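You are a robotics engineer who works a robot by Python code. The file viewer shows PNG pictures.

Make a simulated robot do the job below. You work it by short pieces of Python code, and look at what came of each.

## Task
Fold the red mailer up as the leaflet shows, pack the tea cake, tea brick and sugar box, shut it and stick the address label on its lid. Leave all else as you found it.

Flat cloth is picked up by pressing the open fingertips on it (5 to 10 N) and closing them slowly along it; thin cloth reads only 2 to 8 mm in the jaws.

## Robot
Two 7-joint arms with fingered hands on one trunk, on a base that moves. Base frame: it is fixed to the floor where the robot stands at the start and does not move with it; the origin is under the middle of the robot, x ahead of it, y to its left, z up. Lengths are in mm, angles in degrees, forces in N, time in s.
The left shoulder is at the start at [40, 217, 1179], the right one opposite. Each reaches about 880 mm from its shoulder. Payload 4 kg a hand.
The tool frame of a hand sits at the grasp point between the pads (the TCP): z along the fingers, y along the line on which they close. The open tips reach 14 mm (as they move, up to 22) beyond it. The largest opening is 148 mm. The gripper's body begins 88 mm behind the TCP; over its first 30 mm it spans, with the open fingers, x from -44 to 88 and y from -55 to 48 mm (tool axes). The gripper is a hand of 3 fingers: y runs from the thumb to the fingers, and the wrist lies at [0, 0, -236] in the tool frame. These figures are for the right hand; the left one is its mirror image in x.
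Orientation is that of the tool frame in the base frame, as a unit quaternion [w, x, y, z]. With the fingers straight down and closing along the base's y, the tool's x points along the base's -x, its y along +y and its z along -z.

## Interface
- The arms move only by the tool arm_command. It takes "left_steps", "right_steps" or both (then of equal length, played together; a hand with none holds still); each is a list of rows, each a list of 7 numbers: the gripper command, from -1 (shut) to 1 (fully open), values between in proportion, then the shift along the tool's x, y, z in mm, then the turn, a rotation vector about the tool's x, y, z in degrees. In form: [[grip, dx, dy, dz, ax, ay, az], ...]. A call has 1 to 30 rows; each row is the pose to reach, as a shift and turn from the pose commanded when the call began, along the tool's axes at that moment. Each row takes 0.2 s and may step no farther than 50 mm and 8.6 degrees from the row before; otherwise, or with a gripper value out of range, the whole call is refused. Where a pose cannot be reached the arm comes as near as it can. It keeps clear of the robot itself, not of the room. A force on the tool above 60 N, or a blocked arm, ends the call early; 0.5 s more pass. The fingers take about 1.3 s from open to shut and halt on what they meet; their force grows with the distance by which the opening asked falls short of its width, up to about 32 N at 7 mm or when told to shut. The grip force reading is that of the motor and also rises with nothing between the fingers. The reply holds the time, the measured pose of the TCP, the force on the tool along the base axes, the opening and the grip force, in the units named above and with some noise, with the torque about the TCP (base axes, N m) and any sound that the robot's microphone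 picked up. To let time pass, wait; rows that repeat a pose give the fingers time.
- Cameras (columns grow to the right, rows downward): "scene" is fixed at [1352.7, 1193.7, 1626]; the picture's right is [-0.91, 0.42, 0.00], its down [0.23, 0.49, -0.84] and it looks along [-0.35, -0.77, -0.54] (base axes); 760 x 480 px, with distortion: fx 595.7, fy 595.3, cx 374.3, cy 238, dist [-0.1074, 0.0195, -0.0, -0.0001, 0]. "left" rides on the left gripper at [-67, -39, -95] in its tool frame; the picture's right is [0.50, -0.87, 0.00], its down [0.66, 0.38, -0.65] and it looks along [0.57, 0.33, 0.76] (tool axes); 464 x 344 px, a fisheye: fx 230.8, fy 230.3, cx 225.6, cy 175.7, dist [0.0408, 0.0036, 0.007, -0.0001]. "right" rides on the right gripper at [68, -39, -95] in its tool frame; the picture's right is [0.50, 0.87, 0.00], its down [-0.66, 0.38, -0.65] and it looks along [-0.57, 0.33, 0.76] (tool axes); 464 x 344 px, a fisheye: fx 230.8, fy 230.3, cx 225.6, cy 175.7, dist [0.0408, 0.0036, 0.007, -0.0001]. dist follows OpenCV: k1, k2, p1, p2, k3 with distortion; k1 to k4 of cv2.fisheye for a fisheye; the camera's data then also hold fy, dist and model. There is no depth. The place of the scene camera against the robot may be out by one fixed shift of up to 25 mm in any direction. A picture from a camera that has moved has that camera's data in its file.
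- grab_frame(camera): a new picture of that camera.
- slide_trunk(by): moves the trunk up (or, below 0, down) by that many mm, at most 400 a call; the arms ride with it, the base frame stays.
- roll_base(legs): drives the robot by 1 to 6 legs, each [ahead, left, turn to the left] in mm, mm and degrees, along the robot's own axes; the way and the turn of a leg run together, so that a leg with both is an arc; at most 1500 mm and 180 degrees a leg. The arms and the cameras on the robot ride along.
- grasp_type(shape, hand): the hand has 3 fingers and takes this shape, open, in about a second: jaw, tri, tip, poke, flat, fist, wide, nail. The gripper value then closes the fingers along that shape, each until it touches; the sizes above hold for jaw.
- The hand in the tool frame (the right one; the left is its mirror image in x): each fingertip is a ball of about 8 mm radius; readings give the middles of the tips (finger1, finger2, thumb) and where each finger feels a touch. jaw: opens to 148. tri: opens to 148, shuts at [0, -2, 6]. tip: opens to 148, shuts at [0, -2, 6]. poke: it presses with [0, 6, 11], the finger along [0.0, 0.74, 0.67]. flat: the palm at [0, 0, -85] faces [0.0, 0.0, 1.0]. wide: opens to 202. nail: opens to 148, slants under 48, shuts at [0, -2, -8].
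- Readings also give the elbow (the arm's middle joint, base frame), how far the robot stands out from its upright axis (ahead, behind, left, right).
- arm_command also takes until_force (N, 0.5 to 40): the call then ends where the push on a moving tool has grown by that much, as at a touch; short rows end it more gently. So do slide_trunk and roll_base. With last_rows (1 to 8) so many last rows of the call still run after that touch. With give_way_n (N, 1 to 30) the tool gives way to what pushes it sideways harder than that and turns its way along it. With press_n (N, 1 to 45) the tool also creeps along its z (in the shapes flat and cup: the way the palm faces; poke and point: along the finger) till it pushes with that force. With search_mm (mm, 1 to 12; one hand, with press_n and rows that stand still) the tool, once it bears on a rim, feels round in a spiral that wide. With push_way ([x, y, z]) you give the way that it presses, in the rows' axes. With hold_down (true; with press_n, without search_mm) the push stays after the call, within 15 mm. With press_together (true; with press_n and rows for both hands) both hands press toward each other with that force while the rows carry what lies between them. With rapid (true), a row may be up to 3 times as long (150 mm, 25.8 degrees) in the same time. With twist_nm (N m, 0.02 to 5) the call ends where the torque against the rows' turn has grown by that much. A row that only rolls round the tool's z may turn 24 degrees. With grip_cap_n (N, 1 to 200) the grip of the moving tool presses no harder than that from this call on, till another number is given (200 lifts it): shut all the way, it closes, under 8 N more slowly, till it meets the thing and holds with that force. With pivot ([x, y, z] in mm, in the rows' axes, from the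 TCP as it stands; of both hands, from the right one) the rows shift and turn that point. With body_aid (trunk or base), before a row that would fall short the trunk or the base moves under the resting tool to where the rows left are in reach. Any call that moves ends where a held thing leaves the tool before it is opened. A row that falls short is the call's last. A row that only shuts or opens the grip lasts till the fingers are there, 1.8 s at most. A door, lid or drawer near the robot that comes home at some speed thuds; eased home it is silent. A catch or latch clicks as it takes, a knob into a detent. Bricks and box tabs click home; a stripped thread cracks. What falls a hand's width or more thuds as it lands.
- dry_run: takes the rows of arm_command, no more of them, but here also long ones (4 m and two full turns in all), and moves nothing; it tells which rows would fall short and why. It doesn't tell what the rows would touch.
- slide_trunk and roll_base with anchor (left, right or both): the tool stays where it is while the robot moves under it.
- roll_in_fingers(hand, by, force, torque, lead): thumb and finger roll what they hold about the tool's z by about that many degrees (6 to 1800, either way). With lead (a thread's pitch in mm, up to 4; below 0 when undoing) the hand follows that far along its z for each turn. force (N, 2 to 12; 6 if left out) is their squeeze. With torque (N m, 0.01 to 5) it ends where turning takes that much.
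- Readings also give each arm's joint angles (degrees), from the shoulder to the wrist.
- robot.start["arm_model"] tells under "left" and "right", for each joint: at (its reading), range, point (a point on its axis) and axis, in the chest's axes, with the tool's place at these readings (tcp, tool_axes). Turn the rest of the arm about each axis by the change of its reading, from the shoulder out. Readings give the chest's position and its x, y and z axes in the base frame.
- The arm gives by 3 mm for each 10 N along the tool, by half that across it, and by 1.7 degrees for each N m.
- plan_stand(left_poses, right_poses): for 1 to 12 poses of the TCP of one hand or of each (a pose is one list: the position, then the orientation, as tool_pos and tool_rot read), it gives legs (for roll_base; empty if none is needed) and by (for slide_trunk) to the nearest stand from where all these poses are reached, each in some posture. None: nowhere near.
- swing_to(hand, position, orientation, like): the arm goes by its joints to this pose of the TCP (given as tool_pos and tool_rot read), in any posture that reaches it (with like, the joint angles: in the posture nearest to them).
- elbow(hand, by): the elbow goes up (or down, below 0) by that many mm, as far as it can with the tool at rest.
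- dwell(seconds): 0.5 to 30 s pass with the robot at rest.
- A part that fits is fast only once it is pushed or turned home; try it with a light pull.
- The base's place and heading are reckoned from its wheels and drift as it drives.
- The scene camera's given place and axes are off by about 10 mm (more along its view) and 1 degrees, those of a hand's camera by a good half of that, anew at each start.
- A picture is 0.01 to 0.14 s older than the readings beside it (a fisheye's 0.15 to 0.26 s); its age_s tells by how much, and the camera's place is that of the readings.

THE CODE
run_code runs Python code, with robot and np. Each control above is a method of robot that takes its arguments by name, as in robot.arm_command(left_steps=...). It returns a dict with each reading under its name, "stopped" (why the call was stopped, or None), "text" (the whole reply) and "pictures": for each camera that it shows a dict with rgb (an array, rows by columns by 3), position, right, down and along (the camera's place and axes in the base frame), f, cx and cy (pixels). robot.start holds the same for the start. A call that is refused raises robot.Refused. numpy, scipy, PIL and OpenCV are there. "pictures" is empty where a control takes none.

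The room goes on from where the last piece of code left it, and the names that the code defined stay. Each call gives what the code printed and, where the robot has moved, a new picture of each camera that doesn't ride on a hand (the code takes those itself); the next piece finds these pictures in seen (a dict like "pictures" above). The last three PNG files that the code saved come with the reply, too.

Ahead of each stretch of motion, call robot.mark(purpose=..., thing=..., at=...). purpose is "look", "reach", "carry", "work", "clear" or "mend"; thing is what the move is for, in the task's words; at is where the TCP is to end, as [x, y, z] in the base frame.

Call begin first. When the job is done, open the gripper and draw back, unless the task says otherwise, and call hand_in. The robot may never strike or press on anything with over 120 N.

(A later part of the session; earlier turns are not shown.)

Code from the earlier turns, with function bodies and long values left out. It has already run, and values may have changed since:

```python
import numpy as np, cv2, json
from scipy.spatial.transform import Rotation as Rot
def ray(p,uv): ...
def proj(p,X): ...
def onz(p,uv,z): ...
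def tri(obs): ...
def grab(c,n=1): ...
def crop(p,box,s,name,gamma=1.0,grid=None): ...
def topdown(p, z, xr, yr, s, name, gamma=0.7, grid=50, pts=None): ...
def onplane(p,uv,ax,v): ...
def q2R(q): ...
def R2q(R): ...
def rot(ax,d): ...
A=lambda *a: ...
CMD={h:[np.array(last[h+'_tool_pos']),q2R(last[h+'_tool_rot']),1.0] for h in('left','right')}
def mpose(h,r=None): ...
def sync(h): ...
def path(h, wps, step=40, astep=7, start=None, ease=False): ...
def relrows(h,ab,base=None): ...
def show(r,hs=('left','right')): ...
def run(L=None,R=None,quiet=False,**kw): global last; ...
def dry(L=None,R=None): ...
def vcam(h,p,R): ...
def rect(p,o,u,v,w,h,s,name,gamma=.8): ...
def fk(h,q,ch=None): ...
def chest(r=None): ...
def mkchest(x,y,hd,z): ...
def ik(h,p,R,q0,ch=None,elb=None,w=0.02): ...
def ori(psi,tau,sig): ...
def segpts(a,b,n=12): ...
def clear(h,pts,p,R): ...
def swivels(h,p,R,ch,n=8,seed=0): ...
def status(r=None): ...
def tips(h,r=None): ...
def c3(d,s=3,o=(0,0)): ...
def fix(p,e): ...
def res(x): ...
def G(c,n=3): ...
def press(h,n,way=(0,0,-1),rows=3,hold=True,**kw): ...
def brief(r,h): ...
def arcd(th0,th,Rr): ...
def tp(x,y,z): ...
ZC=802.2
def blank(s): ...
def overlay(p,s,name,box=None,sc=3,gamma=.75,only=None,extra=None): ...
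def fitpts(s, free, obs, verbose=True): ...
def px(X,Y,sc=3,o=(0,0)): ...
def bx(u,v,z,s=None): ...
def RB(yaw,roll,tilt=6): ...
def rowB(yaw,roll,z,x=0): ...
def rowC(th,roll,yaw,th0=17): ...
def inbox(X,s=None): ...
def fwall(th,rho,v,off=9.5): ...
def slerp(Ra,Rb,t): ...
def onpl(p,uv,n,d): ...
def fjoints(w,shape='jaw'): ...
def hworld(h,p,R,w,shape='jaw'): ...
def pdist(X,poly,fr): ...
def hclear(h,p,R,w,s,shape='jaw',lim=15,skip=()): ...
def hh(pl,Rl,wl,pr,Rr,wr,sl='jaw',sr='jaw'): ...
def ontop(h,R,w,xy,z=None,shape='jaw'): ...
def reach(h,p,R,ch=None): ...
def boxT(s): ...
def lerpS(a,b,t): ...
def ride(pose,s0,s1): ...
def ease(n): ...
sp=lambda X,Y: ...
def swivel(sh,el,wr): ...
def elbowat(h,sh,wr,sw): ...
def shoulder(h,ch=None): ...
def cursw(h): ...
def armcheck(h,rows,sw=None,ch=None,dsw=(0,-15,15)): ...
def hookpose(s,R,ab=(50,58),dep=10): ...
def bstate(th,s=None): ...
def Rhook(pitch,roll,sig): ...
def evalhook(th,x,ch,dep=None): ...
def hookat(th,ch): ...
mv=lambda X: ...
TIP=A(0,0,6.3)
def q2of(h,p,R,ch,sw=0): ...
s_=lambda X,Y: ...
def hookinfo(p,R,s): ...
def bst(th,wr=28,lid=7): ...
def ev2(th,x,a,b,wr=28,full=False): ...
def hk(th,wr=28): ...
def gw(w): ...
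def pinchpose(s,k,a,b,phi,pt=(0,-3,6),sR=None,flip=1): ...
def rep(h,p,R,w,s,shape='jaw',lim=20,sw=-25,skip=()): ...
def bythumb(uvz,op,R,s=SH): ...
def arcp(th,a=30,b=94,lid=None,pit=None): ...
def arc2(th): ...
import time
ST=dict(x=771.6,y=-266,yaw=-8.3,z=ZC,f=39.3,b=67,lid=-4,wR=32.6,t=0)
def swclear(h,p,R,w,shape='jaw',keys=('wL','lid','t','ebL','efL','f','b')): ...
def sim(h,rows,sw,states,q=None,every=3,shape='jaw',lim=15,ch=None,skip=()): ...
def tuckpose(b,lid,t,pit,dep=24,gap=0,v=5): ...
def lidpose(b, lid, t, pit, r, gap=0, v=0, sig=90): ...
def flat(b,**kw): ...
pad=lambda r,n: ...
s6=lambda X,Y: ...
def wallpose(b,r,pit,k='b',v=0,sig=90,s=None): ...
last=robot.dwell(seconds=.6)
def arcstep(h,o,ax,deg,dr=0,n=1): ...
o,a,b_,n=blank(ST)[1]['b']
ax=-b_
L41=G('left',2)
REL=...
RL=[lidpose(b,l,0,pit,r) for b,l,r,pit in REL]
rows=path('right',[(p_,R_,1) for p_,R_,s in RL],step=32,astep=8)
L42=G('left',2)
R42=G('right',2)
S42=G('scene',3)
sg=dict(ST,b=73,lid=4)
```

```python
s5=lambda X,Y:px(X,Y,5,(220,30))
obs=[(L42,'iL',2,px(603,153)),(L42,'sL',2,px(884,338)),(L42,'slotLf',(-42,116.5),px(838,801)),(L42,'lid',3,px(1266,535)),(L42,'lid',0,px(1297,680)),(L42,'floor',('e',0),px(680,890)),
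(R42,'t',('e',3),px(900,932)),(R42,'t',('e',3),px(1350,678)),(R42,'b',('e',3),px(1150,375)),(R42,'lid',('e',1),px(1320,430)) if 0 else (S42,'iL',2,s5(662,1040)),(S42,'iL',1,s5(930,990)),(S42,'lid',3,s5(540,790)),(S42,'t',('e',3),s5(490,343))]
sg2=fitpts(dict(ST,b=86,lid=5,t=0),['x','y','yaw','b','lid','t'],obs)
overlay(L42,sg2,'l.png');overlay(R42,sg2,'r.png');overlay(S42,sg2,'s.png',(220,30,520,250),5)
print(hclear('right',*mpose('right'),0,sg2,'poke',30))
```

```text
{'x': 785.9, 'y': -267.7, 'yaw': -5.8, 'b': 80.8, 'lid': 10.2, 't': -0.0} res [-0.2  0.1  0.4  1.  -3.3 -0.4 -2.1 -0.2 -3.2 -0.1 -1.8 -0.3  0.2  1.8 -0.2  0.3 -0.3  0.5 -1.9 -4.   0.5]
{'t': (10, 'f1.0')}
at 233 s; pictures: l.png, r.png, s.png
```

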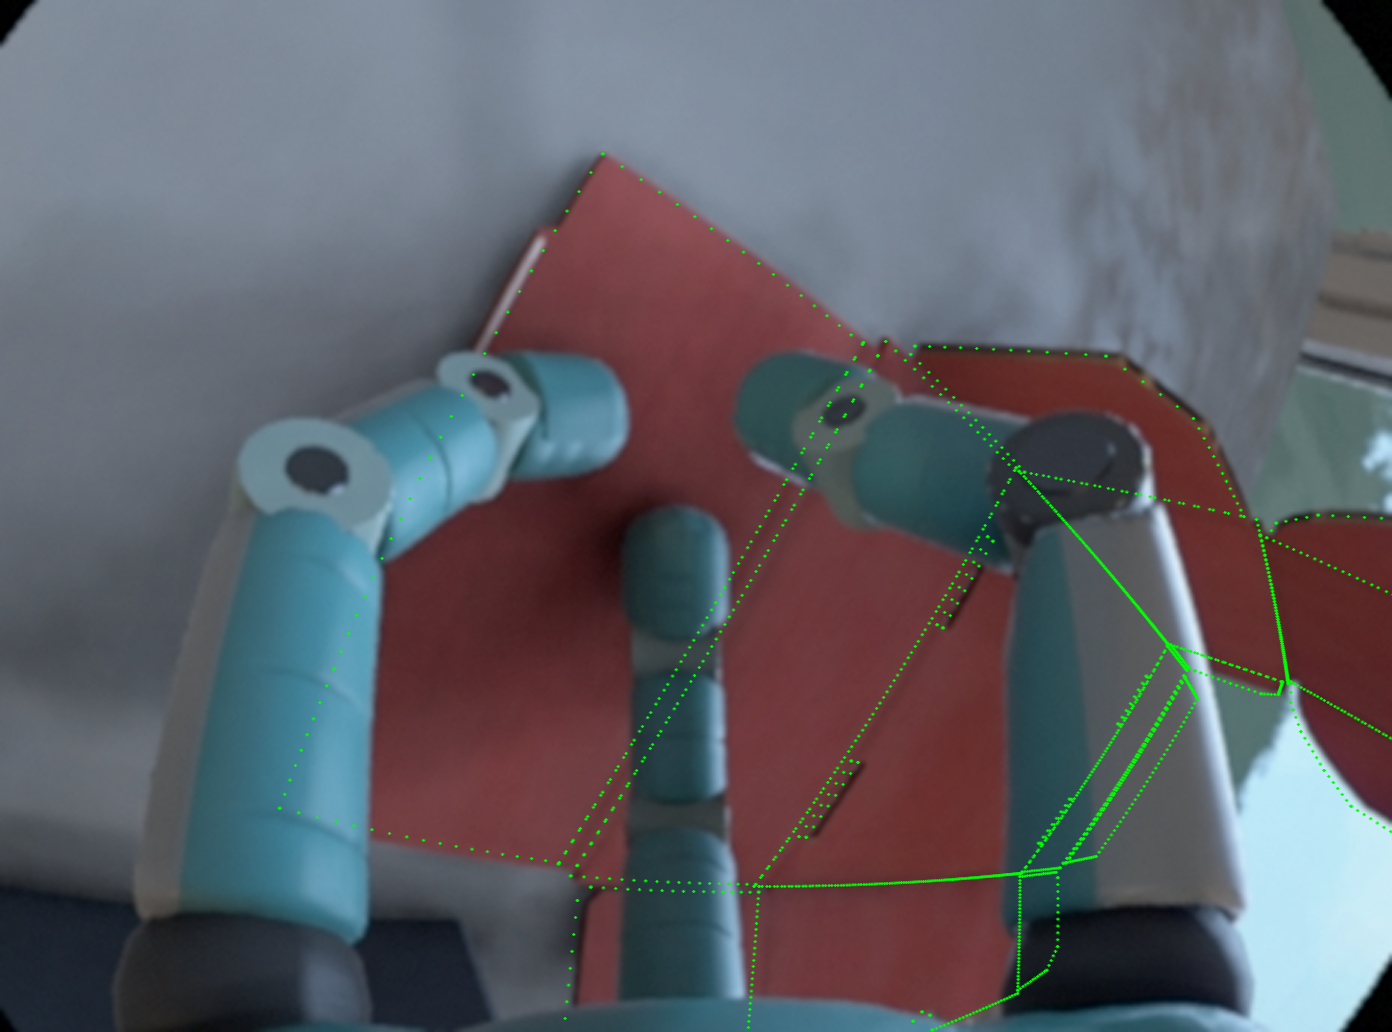

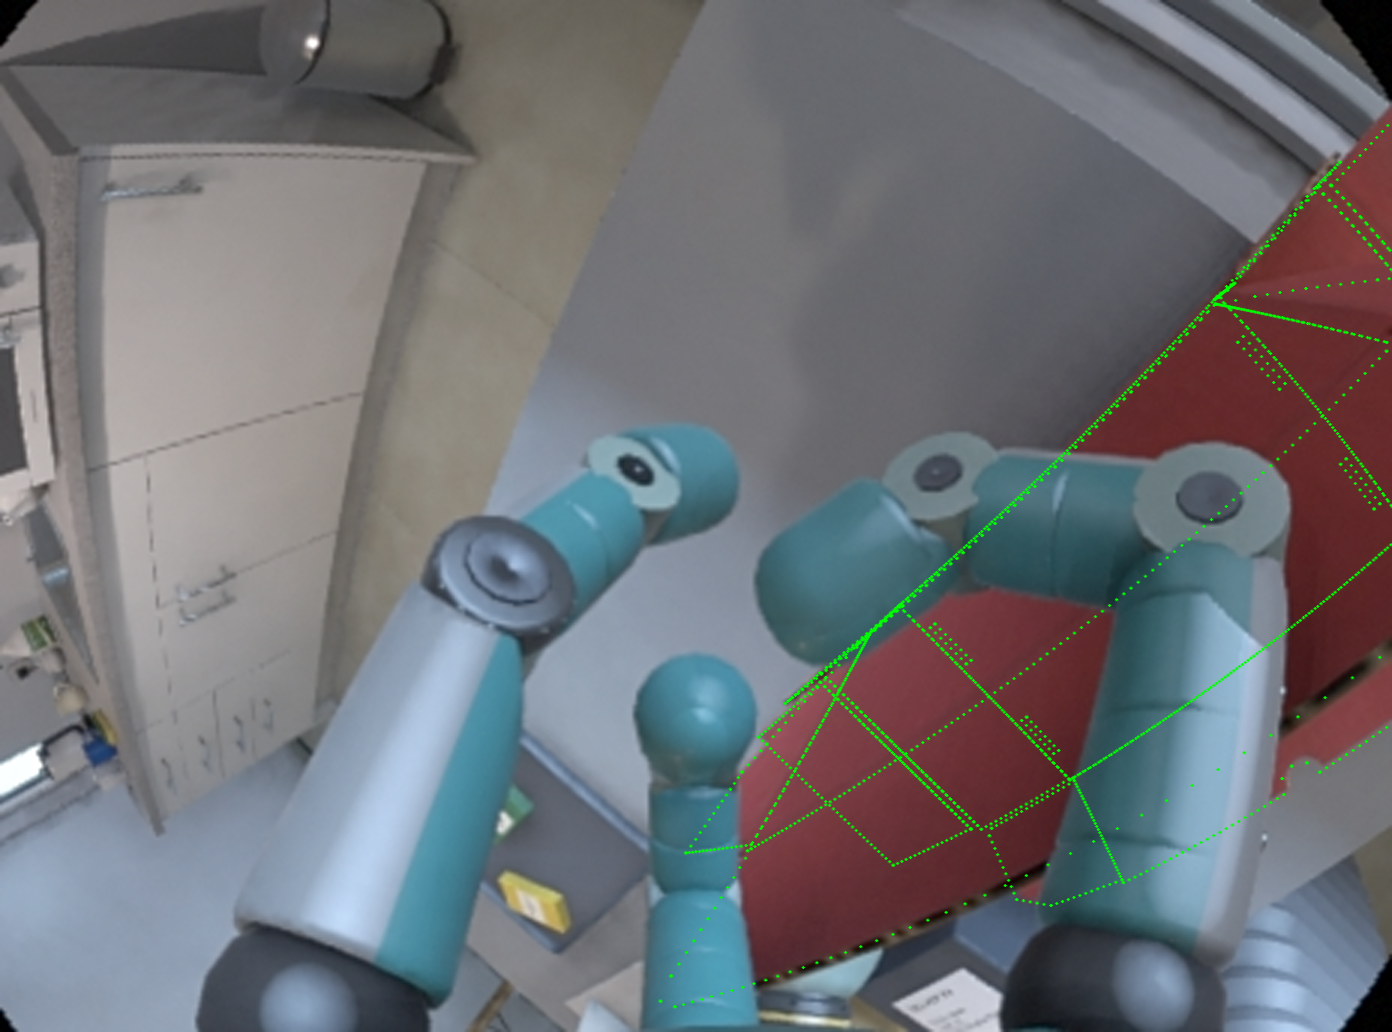

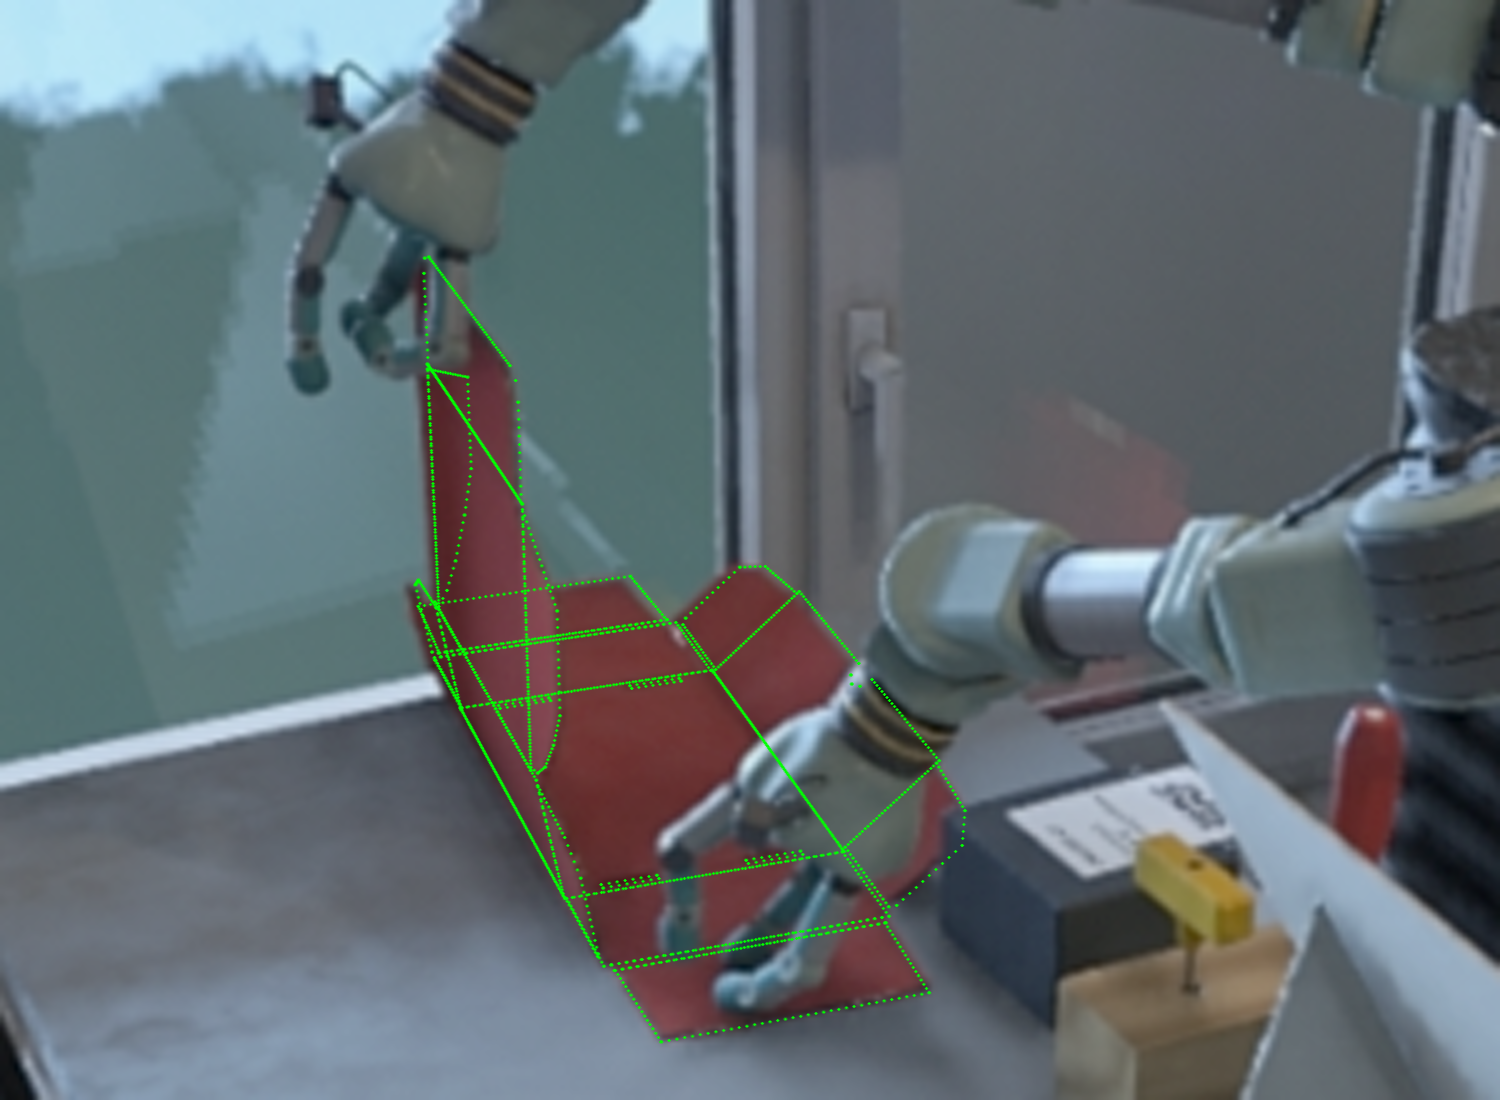

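```python
ST=dict(x=787,y=-268,yaw=-5.4,z=ZC,f=39.3,b=81,lid=10,wR=32.6,t=0)
def pushpose(s,k,a_,b_c,R,gap=0,h='right',side=-1,d0=40):
    # poke thumb against panel k (outer face for side=-1), tip at (a,b) of the panel
    Pn,F=blank(s);o,a,b_,n=F[k];X0,rad,tag=hworld(h,np.zeros(3),R,0,'poke');m=np.isin(tag,['tip2','f2.2','f2.1'])
    for d in np.arange(d0,8,-.5):
        p=o+a*a_+b_*b_c+side*n*d-R@TIP
        if (pdist(X0[m]+p,Pn[k],F[k])-rad[m]).min()<=gap: break
    return p
def fw(f,gap=0):
    s=dict(ST,f=f);R=ori(ST['yaw'],np.interp(f,[39,90,140],[52,46,36]),90)
    return pushpose(s,'f',np.interp(f,[39,60,90],[64,62,61]),50,R,gap),R,s
FA=[fw(f) for f in np.arange(39,141,10)]
sim('right',[(p_,R_,1) for p_,R_,s in FA],20,[s for p_,R_,s in FA],every=1,lim=14,shape='poke');
pl,Rl=mpose('left');print([hh(pl,Rl,24,p_,R_,0,'jaw','poke')[0] for p_,R_,s in FA],[hclear('left',pl,Rl,24,s,'jaw',30,skip=('iL','rL','sL')) for p_,R_,s in FA[-3:]])
pF,RF,_=fw(39,gap=6);pr,Rr=mpose('right')
WR=[(pr+A(-6,0,42),Rr,1),(A(880,-262,1128),ori(ST['yaw'],26,90),1),(A(760,-235,1080),ori(ST['yaw'],22,90),1),(A(665,-212,940),ori(ST['yaw'],36,90),1),(pF+A(-8,0,25),RF,1),(pF,RF,1)]
rowsR=path('right',WR,step=42,astep=7);print(len(rowsR))
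sim('right',rowsR,15,ST,every=2,shape='poke',lim=20);dry(None,rowsR+[(p_,R_,1) for p_,R_,s in FA])
```

```text
0 [ 641. -204.  827.] 299 [-14, -20, 32, 130, -161, 68, -64] 61.1 el [199. -52. 850.] {'ymin': -291, 'disp': 106} {'f': (0, 'f2.1')}
1 [ 649. -205.  840.] 294 [-12, -20, 33, 131, -161, 70, -65] 69.4 el [208. -52. 849.] {'ymin': -292, 'disp': 109} {'f': (0, 'f2.1')}
2 [ 660. -206.  851.] 295 [14, 62, -32, 130, -161, 70, 32] 76.7 el [ 322. -479. 1020.] {'ymin': -548, 'disp': 113} {'f': (0, 'f2.1')}
3 [ 671. -207.  859.] 299 [99, 54, -128, 130, -161, 70, 79] 69.0 el [ 487. -448. 1212.] {'ymin': -517, 'disp': 118} {'f': (0, 'f2.2')}
4 [ 683. -208.  864.] 306 [103, 49, -134, 129, -161, 70, 84] 60.8 el [ 504. -431. 1231.] {'ymin': -500, 'disp': 121} {'f': (0, 'f2.2')}
5 [ 696. -209.  867.] 316 [104, 48, -135, 127, -161, 69, 86] 52.9 el [ 511. -423. 1237.] {'ymin': -493, 'disp': 124} {'f': (0, 'f2.2')}
6 [ 706. -210.  869.] 327 [104, 46, -136, 125, -161, 68, 87] 43.6 el [ 516. -418. 1239.] {'ymin': -487, 'disp': 127} {'f': (0, 'tip2')}
7 [ 717. -211.  868.] 340 [104, 45, -136, 124, -161, 67, 87] 34.4 el [ 521. -414. 1238.] {'ymin': -483, 'disp': 128} {'f': (0, 'tip2')}
8 [ 728. -212.  865.] 354 [103, 45, -136, 122, -161, 66, 88] 25.7 el [ 524. -410. 1235.] {'ymin': -480, 'disp': 129} {'f': (0, 'tip2')}
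9 [ 738. -213.  861.] 368 [102, 44, -136, 120, -161, 65, 88] 17.5 el [ 528. -407. 1231.] {'ymin': -477, 'disp': 130} {'f': (0, 'tip2')}
10 [ 747. -214.  855.] 383 [100, 44, -135, 118, -161, 64, 87] 9.8 el [ 531. -405. 1224.] {'ymin': -474, 'disp': 129} {'f': (0, 'tip2')}
[188, 181, 173, 166, 159, 149, 142, 135, 129, 122, 117] [{'efL': (27, 'f0.0')}, {'efL': (21, 'f0.0')}, {'efL': (18, 'f0.0')}]
16
0 [ 946. -284. 1116.] 579 [111, 36, -109, 64, -110, 73, 13] 0.0 el [ 549. -360. 1295.] {'ymin': -429, 'disp': 393} {}
2 [ 880. -262. 1128.] 547 [117, 39, -112, 75, -109, 84, 16] 0.0 el [ 527. -375. 1323.] {'ymin': -444, 'disp': 377} {'t': (16, 'tip2')}
4 [ 820. -248. 1104.] 490 [120, 45, -114, 93, -112, 85, 27] 0.0 el [ 500. -405. 1323.] {'ymin': -475, 'disp': 338} {}
6 [ 760. -235. 1080.] 433 [122, 49, -116, 108, -115, 85, 37] 0.0 el [ 478. -426. 1321.] {'ymin': -496, 'disp': 304} {}
8 [ 722. -226. 1024.] 362 [117, 54, -118, 124, -131, 82, 54] 0.0 el [ 468. -447. 1289.] {'ymin': -517, 'disp': 249} {}
10 [ 684. -217.  968.] 302 [106, 57, -117, 137, -154, 87, 68] 0.0 el [ 469. -458. 1242.] {'ymin': -528, 'disp': 197} {}
12 [ 653. -209.  909.] 266 [111, 51, -136, 139, -161, 77, 85] 37.1 el [ 489. -439. 1261.] {'ymin': -509, 'disp': 147} {}
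14 [ 629. -204.  846.] 276 [-16, -20, 32, 135, -161, 71, -63] 63.9 el [190. -52. 852.] {'ymin': -291, 'disp': 111} {'f': (12, 'tip2')}
15 [ 637. -204.  821.] 300 [-15, -20, 31, 130, -161, 67, -64] 58.9 el [194. -51. 851.] {'ymin': -291, 'disp': 105} {'f': (6, 'f2.1')}
right hand would fall short: row 12, 13, 14, 15, 16, 17, 18, 19, 20, 21, 22, 23, 24, 25, 26, 27 (row 12: joint 5 at its end (1 is at the shoulder); short by 8.0 mm and 1.0 degrees; another posture of the arm reaches the last pose; with body_aid the robot looks for a place from which the rows are in reach)
right fingertips at the last pose, as now bent (base frame): [[722.0, -231.0, 871.0], [725.0, -198.0, 871.0], [753.0, -218.0, 845.0]]
at 233 s; pictures: scene
```

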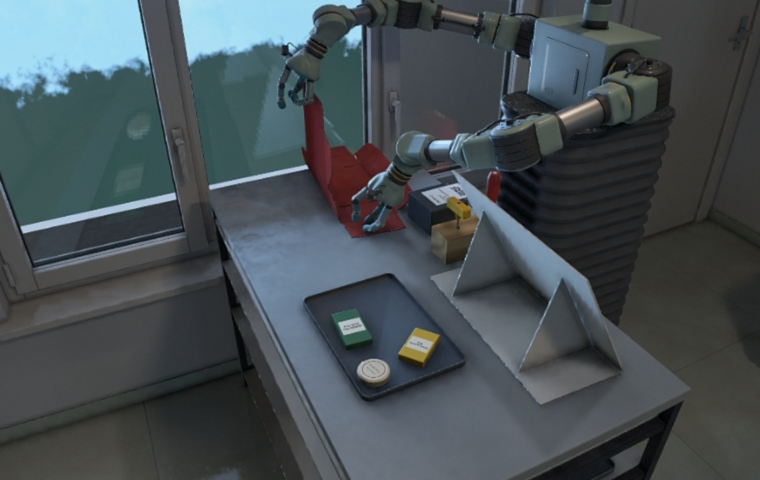

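```python
qR=np.array(last['right_joint angles'])
for hd,pit,sig,v in((35,45,0,20),(45,45,0,0),(45,35,-30,0),(30,30,-30,0),(45,45,45,0),(35,50,30,-30),(20,20,-45,0),(0,5,-90,0)):
    R=ori(ST['yaw']+hd,pit,sig);out=[]
    q=A(100,55,-110,120,-130,70,135-sig-hd*.5)
    for f in(39,90,140):
        s=dict(ST,f=f);p=pushpose(s,'f',61,v if abs(v)>20 else 30,R)
        q,err,pts=ik('right',p,R,q,elb=elbowat('right',shoulder('right'),p-236*R[:,2],15))
        X,rad,tag=hworld('right',p,R,0,'poke')
        out.append((q.round().astype(int).tolist(),round(err),int(pts[3][1]),int((X[:,2]-rad).min()),hclear('right',p,R,0,s,'poke',3)))
    print((hd,pit,sig,v));[print('    ',o) for o in out]
```

```text
(35, 45, 0, 20)
     ([21, 72, -54, 128, -161, 43, 116], 0, -504, 811, {'f': (0, 'f2.1')})
     ([58, 73, -86, 123, -152, 40, 121], 0, -505, 851, {'f': (0, 'f2.1')})
     ([70, 67, -98, 112, -146, 33, 121], 0, -490, 837, {'f': (0, 'tip2')})
(45, 45, 0, 0)
     ([48, 76, -87, 123, -151, 26, 115], 0, -511, 803, {'f': (-2, 'f2.0')})
     ([67, 74, -95, 119, -130, 30, 100], 0, -508, 851, {'f': (0, 'f2.1')})
     ([72, 67, -100, 106, -116, 26, 89], 0, -490, 837, {'f': (0, 'tip2')})
(45, 35, -30, 0)
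     ([68, 73, -101, 124, -141, 41, 136], 0, -505, 815, {'f': (0, 'f2.1')})
     ([81, 69, -106, 117, -125, 42, 126], 0, -497, 855, {'f': (0, 'f2.1')})
     ([81, 63, -106, 105, -116, 39, 118], 0, -479, 841, {'f': (0, 'tip2')})
(30, 30, -30, 0)
     ([75, 68, -107, 128, -154, 57, 157], 0, -494, 821, {'f': (0, 'f2.1')})
     ([86, 65, -110, 122, -142, 56, 151], 0, -486, 855, {'f': (0, 'tip2')})
     ([84, 60, -109, 110, -134, 51, 145], 0, -468, 841, {'f': (0, 'tip2')})
(45, 45, 45, 0)
     ([45, 76, -85, 123, -153, 26, 70], 0, -511, 793, {'f': (0, 'f2.1')})
     ([66, 74, -94, 119, -130, 30, 55], 0, -508, 846, {'f': (0, 'f2.1')})
     ([72, 67, -99, 106, -116, 26, 44], 0, -490, 832, {'f': (0, 'tip2')})
(35, 50, 30, -30)
     ([5, 80, -44, 121, -161, 20, 96], 0, -519, 791, {'f': (0, 'f2.1')})
     ([31, 80, -60, 118, -137, 25, 77], 0, -518, 837, {'f': (0, 'f2.1')})
     ([52, 74, -80, 107, -127, 22, 70], 0, -507, 823, {'f': (0, 'tip2')})
(20, 20, -45, 0)
     ([72, 63, -96, 126, -149, 77, 169], 0, -477, 823, {'f': (0, 'f2.1')})
     ([89, 59, -110, 119, -137, 70, 169], 0, -465, 855, {'f': (0, 'tip2')})
     ([88, 54, -110, 106, -130, 64, 163], 0, -445, 841, {'f': (0, 'tip2')})
(0, 5, -90, 0)
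     ([39, 46, -36, 106, -161, 132, 169], 48, -416, 824, {'f': (0, 'tip2')})
     ([50, 44, -44, 99, -161, 133, 169], 37, -405, 855, {'f': (0, 'tip2')})
     ([55, 39, -48, 86, -161, 127, 169], 27, -381, 841, {'f': (0, 'tip2')})
at 233 s; pictures: none, as the robot has not moved
```

```python
OP=48
def push2(s,k,a_,b_c,R,op,digs=(0,1),gap=0,h='right',side=-1,d0=36):
    Pn,F=blank(s);o,a,b_,n=F[k];X0,rad,tag=hworld(h,np.zeros(3),R,op)
    m=np.isin(tag,[t%i for i in digs for t in('tip%d','f%d.2','f%d.1')]);c=np.mean([X0[tag=='tip%d'%i][0] for i in digs],0)
    for d in np.arange(d0,8,-.5):
        p=o+a*a_+b_*b_c+side*n*d-c
        if (pdist(X0[m]+p,Pn[k],F[k])-rad[m]).min()<=gap: break
    return p
def fw(f,gap=0):
    s=dict(ST,f=f);R=rot('z',ST['yaw'])@rot('x',6)@ori(0,np.interp(f,[39,90,140],[17,19,22]),90)
    return push2(s,'f',np.interp(f,[39,70],[62,60]),52,R,OP,gap=gap),R,s
FA=[fw(f) for f in np.arange(39,141,10)]
pF,RF,_=fw(39,gap=7)
WR=[(A(880,-262,1140),ori(ST['yaw'],24,90),gw(90)),(A(770,-240,1080),ori(ST['yaw'],18,90),gw(OP)),(A(690,-215,950),RF,gw(OP)),(pF+A(-14,0,30),RF,gw(OP)),(pF+A(-6,0,4),RF,gw(OP)),(pF,RF,gw(OP))]
pU=pr+A(-8,0,56)
rowsR=path('right',WR,step=42,astep=7,start=(pU,Rr,1));print(len(rowsR))
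q=sim('right',rowsR,15,ST,every=2,lim=20)
sim('right',[(p_,R_,gw(OP)) for p_,R_,s in FA],15,[s for p_,R_,s in FA],q,every=2,lim=14);
print([hh(pl,Rl,24,p_,R_,OP)[0] for p_,R_,s in FA],hclear('right',pU,Rr,148,ST,'jaw',40))
dry(None,[(pU,Rr,1)]+rowsR+[(p_,R_,gw(OP)) for p_,R_,s in FA])
```

```text
15
0 [ 912. -273. 1135.] 569 [115, 37, -111, 68, -109, 81, 11] 0.0 el [ 539. -364. 1315.] {'ymin': -433, 'disp': 395} {'t': (9, 'tip1')}
2 [ 852. -256. 1125.] 534 [119, 40, -113, 80, -109, 88, 16] 0.0 el [ 518. -382. 1328.] {'ymin': -452, 'disp': 368} {}
4 [ 798. -246. 1095.] 484 [120, 45, -115, 95, -110, 88, 25] 0.0 el [ 497. -408. 1323.] {'ymin': -477, 'disp': 329} {}
6 [ 750. -234. 1048.] 434 [118, 50, -116, 108, -113, 84, 36] 0.0 el [ 483. -430. 1304.] {'ymin': -499, 'disp': 281} {}
8 [ 710. -221.  982.] 388 [112, 54, -117, 118, -120, 78, 48] 0.0 el [ 474. -449. 1268.] {'ymin': -519, 'disp': 226} {}
10 [ 676. -212.  921.] 357 [102, 57, -116, 125, -131, 74, 58] 0.0 el [ 470. -459. 1227.] {'ymin': -529, 'disp': 179} {}
12 [ 647. -205.  863.] 342 [90, 58, -114, 129, -143, 75, 64] 0.0 el [ 469. -462. 1181.] {'ymin': -531, 'disp': 141} {'f': (11, 'tip0')}
14 [ 661. -205.  833.] 365 [84, 56, -111, 123, -145, 72, 63] 0.0 el [ 476. -455. 1159.] {'ymin': -525, 'disp': 130} {'f': (7, 'f1.1')}
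0 [ 666. -205.  839.] 368 [85, 56, -111, 123, -144, 72, 63] 0.0 el [ 477. -454. 1164.] {'ymin': -524, 'disp': 133} {'f': (0, 'f1.2')}
2 [ 684. -207.  859.] 375 [89, 55, -112, 121, -140, 72, 61] 0.0 el [ 482. -452. 1179.] {'ymin': -522, 'disp': 141} {'f': (0, 'tip1')}
4 [ 703. -209.  870.] 387 [91, 54, -112, 118, -137, 71, 59] 0.0 el [ 487. -448. 1187.] {'ymin': -518, 'disp': 148} {'f': (0, 'tip1')}
6 [ 723. -211.  874.] 403 [92, 53, -112, 115, -136, 70, 57] 0.0 el [ 493. -443. 1189.] {'ymin': -513, 'disp': 151} {'f': (0, 'tip0')}
8 [ 743. -213.  871.] 419 [91, 52, -111, 111, -135, 68, 56] 0.0 el [ 500. -437. 1186.] {'ymin': -507, 'disp': 151} {'f': (0, 'tip0')}
10 [ 761. -215.  862.] 434 [89, 50, -111, 107, -136, 66, 55] 0.0 el [ 506. -431. 1178.] {'ymin': -501, 'disp': 149} {'f': (0, 'tip0')}
[161, 156, 151, 146, 142, 137, 132, 128, 124, 121, 119] {'t': (25, 'f1.1')}
every row is in reach
right fingertips at the last pose, as now bent (base frame): [[742.0, -235.0, 882.0], [745.0, -202.0, 886.0], [766.0, -218.0, 851.0]]
at 233 s; pictures: scene
```

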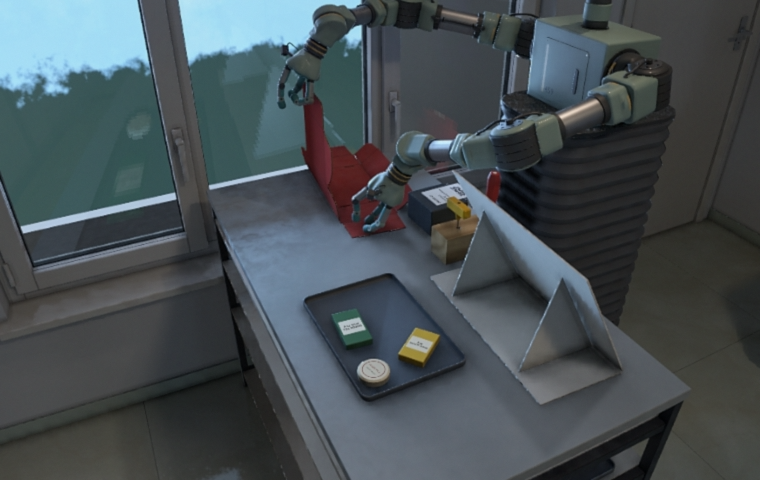

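```python
robot.mark(purpose='reach',thing='front wall of the red mailer',at=pF.round().tolist())
rows=path('right',[(pr+A(-8,0,48),Rr,1),(A(880,-262,1134),ori(ST['yaw'],24,90),1),(A(770,-240,1080),ori(ST['yaw'],18,90),1),(A(690,-218,950),RF,1)],step=42)
r=run(R=rows,quiet=True)
last=robot.grasp_type(shape='jaw',hand='right')
r=run(R=path('right',[(pF+A(-14,0,30),RF,gw(OP),5)]),grip_cap_n=200);status()
R43=G('right',2);overlay(R43,ST,'r.png');L43=G('left',2);overlay(L43,ST,'l.png')
```

```text
t 238.7 stopped: None
  right [ 648.5 -209.1  859.8] err [ 1.2 -4.1 -2.7] aerr 0.4 F [0.1, -0.1, 0.6] w 60.9 gf 0.8 elb [466.5, -465.8, 1175.9] q [88, 59, -112, 129, -145, 75, 64]
  extra {'left_still pressing with': 22, 'left_touch': [[-12.8, 12.9, 14.3], [13.7, 13.0, 15.2], None], "right joints allow a turn about the tool's z of": [140.0, -260.0], 'stops so far': 2}
left {'sd': 55, 'T': 65, 'leaf': 37, 'disp': 37, 'ymin': -55}
right {'sd': 317, 'T': 283, 'leaf': 385, 'disp': 143, 'ymin': -535}
at 239 s; pictures: scene, r.png, l.png
```

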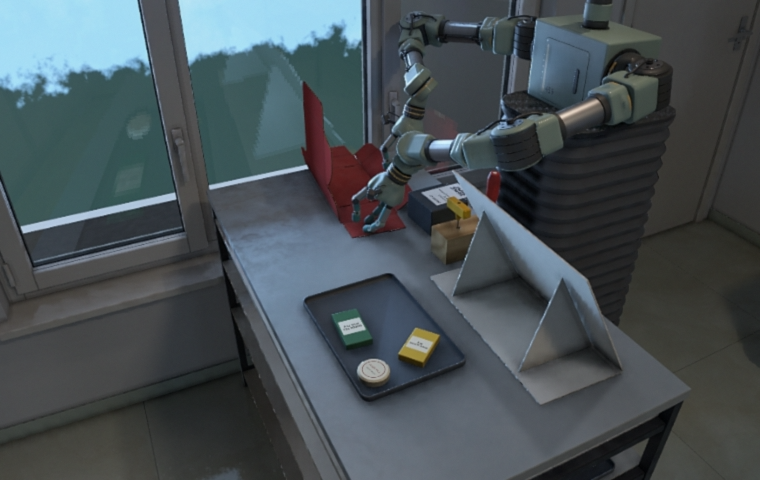

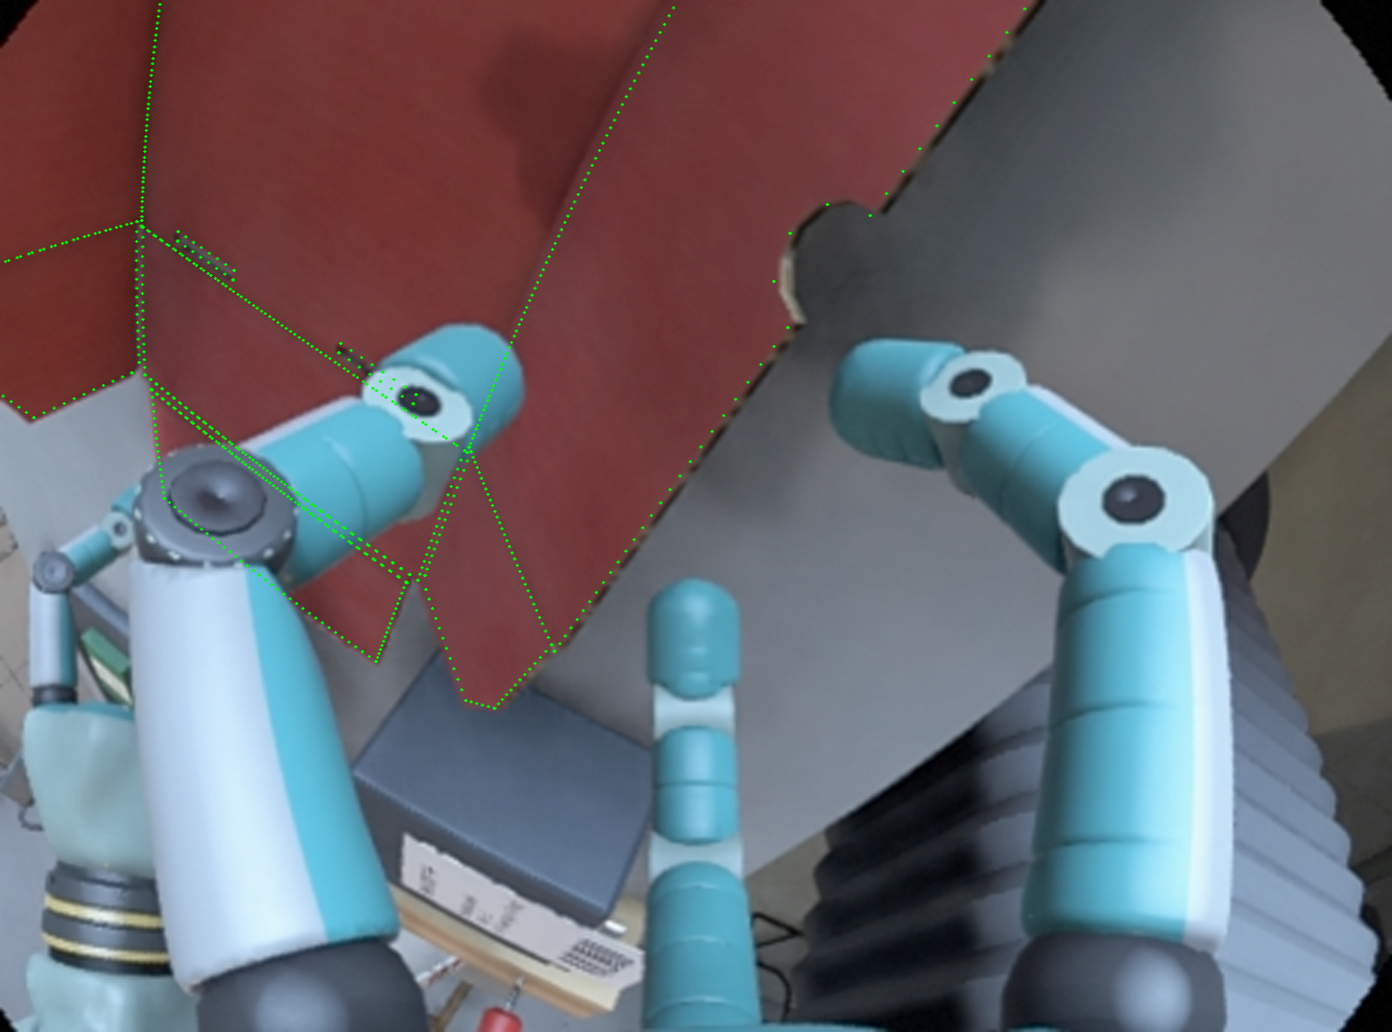

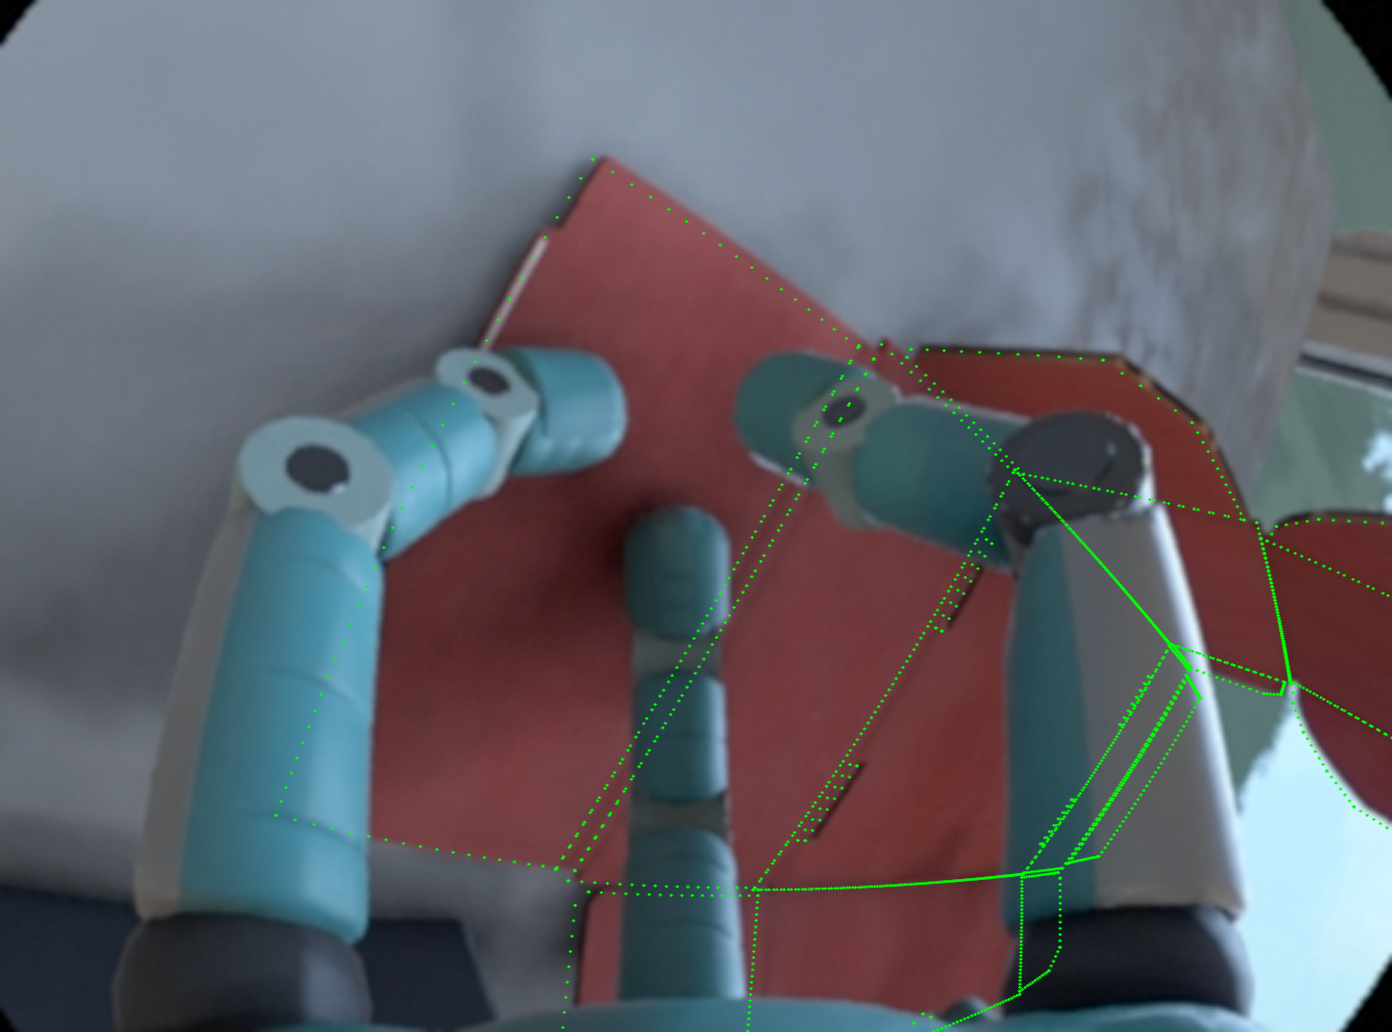

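```python
def fw(f,gap=0):
    s=dict(ST,f=f);R=rot('z',ST['yaw'])@rot('x',6)@ori(0,np.interp(f,[39,90,140],[17,19,22]),90)
    return push2(s,'f',np.interp(f,[39,60,90,142],[63,61,57,50]),52,R,OP,gap=gap),R,s
FA=[fw(f) for f in np.linspace(39,134,15)]
robot.mark(purpose='work',thing='front wall of the red mailer',at=FA[-1][0].round().tolist())
rows=path('right',[(pF+A(-6,0,5),RF,gw(OP),2),(pF,RF,gw(OP))])+[(p_,R_,gw(OP)) for p_,R_,s in FA]
r=run(R=rows+[rows[-1]]*2)
def fmom(r):
    o,a,b_,n=blank(ST)[1]['f'];T=tips('right')[:2].mean(0);Fm=np.array(r['right_mean force']);return np.cross(T-o,-Fm)@b_/1000
print(fmom(r))
R44=G('right',2);overlay(R44,FA[-1][2],'r.png');L44=G('left',2);overlay(L44,FA[-1][2],'l.png')
```

```text
t 243.6 stopped: None
  right [ 750.4 -218.4  854.2] err [-0.1 -4.9 -4.5] aerr 0.4 F [-6.1, -1.3, 1.5] w 47.6 gf 0.1 elb [499.9, -437.0, 1177.2] q [88, 52, -111, 110, -137, 66, 56]
  extra {'left_mean force': [3.59, -0.58, 22.92], 'left_still pressing with': 22, 'left_touch': [[-17.6, 13.9, 15.8], [17.0, 13.1, 15.8], None], 'right_mean force': [-5.32, -1.96, 1.67], 'right_touch': [None, [-30.5, 10.9, 15.0], None], "right joints allow a turn about the tool's z of": [150.0, -250.0], 'stops so far': 2}
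0.2542697541082963
at 244 s; pictures: scene, r.png, l.png
```

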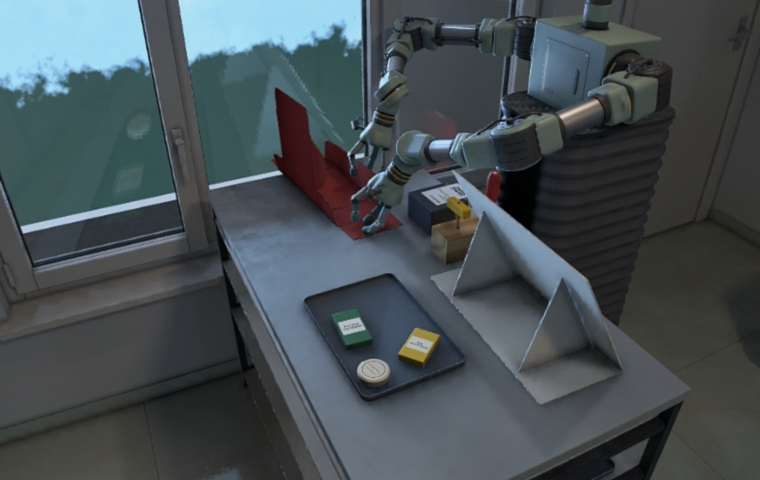

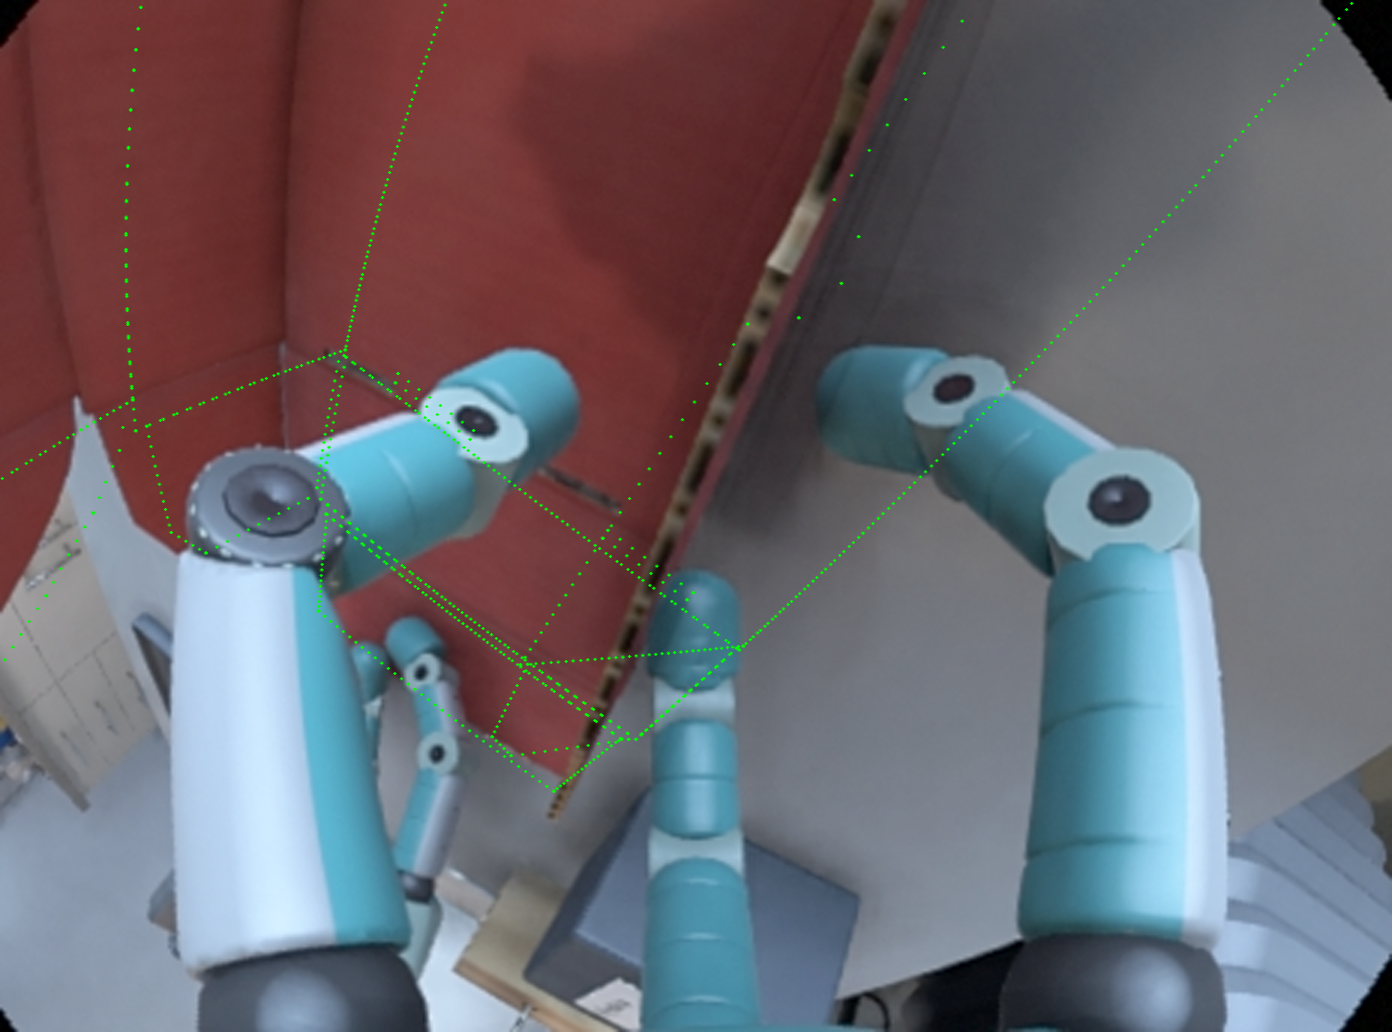

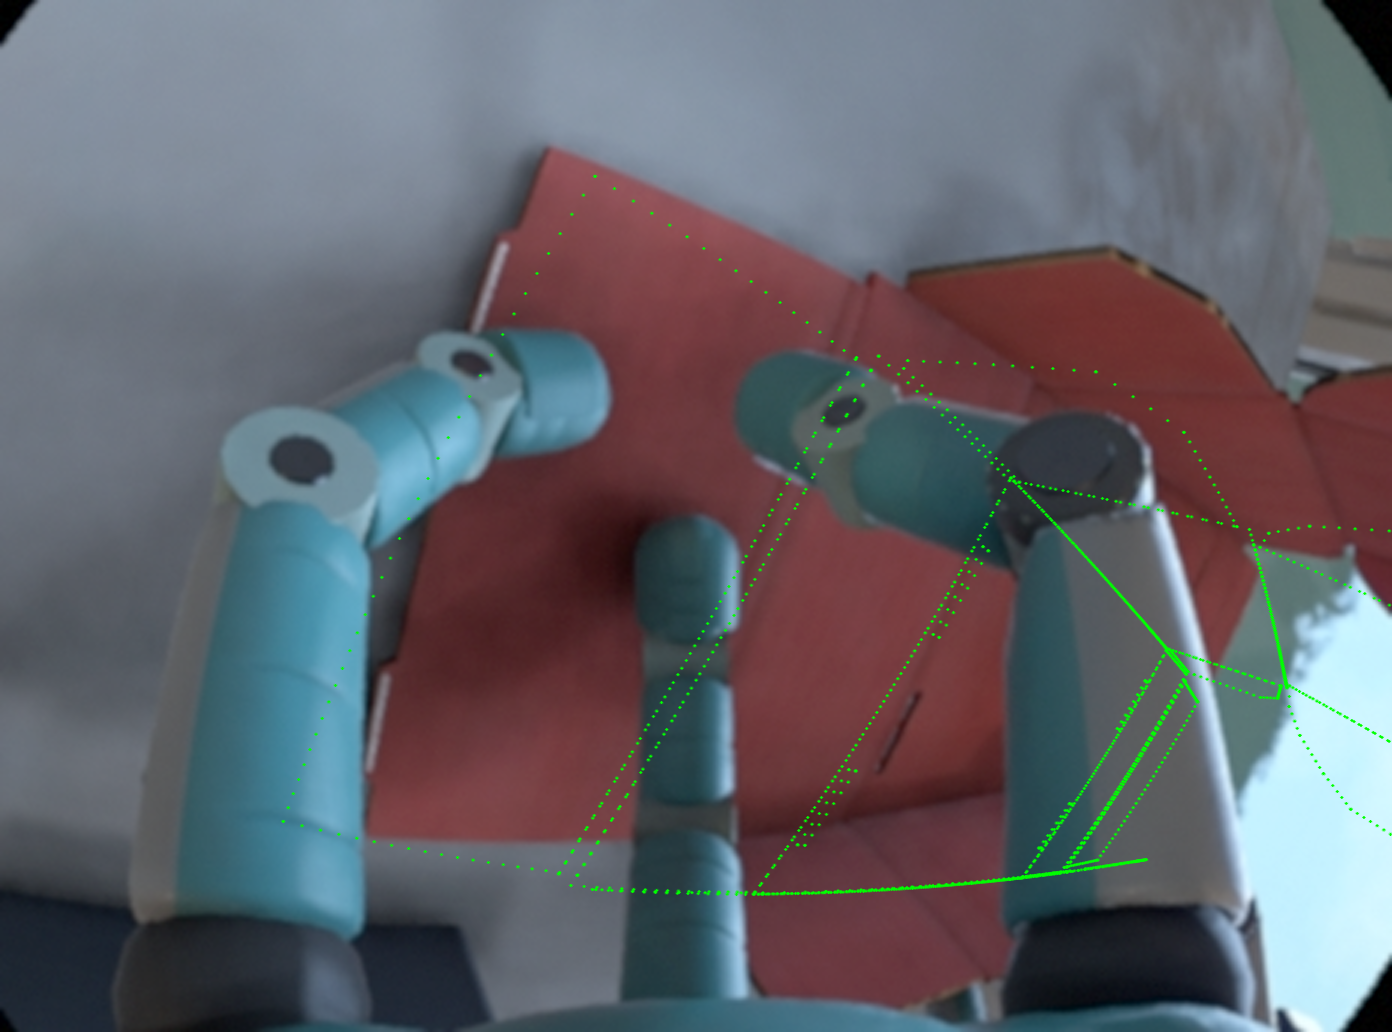

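```python
S44=G('scene',3)
obs=[(L44,'iL',2,px(549,148)),(L44,'sL',2,px(873,273)),(L44,'iL',1,px(364,833)),(L44,'slotLf',(-42,116.5),px(899,732)),(L44,'lid',3,px(1296,405)),(L44,'floor',2,px(1032,380)),(L44,'f',('e',8),px(900,812)),
(R44,'floor',2,px(283,345)),(R44,'lid',3,px(76,400)),(R44,'f',('e',1),px(865,60)),(R44,'f',('e',6),px(700,470)),(R44,'f',('e',6),px(630,635)),(R44,'f',5,px(778,268)) if 0 else (R44,'f',6,px(778,268)),(R44,'b',('e',3),px(297,100)),(R44,'slotLf',(-42,116.5),px(578,488))]
print(len(blank(ST)[0]['f']))
sg2=fitpts(dict(ST,x=840,y=-260,yaw=7,f=80),['x','y','yaw','f','b'],obs)
overlay(L44,sg2,'l.png');overlay(R44,sg2,'r.png');overlay(S44,sg2,'s.png',(220,30,520,250),5)
o,a,b_,n=blank(sg2)[1]['f'];print([np.round([(T-o)@a,(T-o)@b_,(T-o)@n]).tolist() for T in tips('right')],inbox(tips('left'),sg2))
```

```text
9
{'x': 842.2, 'y': -272.3, 'yaw': 6.1, 'f': 86.2, 'b': 79.4} res [-0.9  1.4  0.4  1.   0.7 -0.3 -1.4 -0.2 -1.7  0.3  0.1 -1.7 -0.5 -0.1 -0.5  0.2 -6.   0.4 -1.  -0.4  0.1  1.4  2.6 -2.1 -2.7]
[[39.0, 39.0, -20.0], [44.0, 95.0, -9.0], [56.0, 56.0, 30.0]] [[ 29.9 263.9 814. ]
 [  8.  228.7 813.6]
 [ 39.6 232.7 832.1]]
at 244 s; pictures: l.png, r.png, s.png
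```

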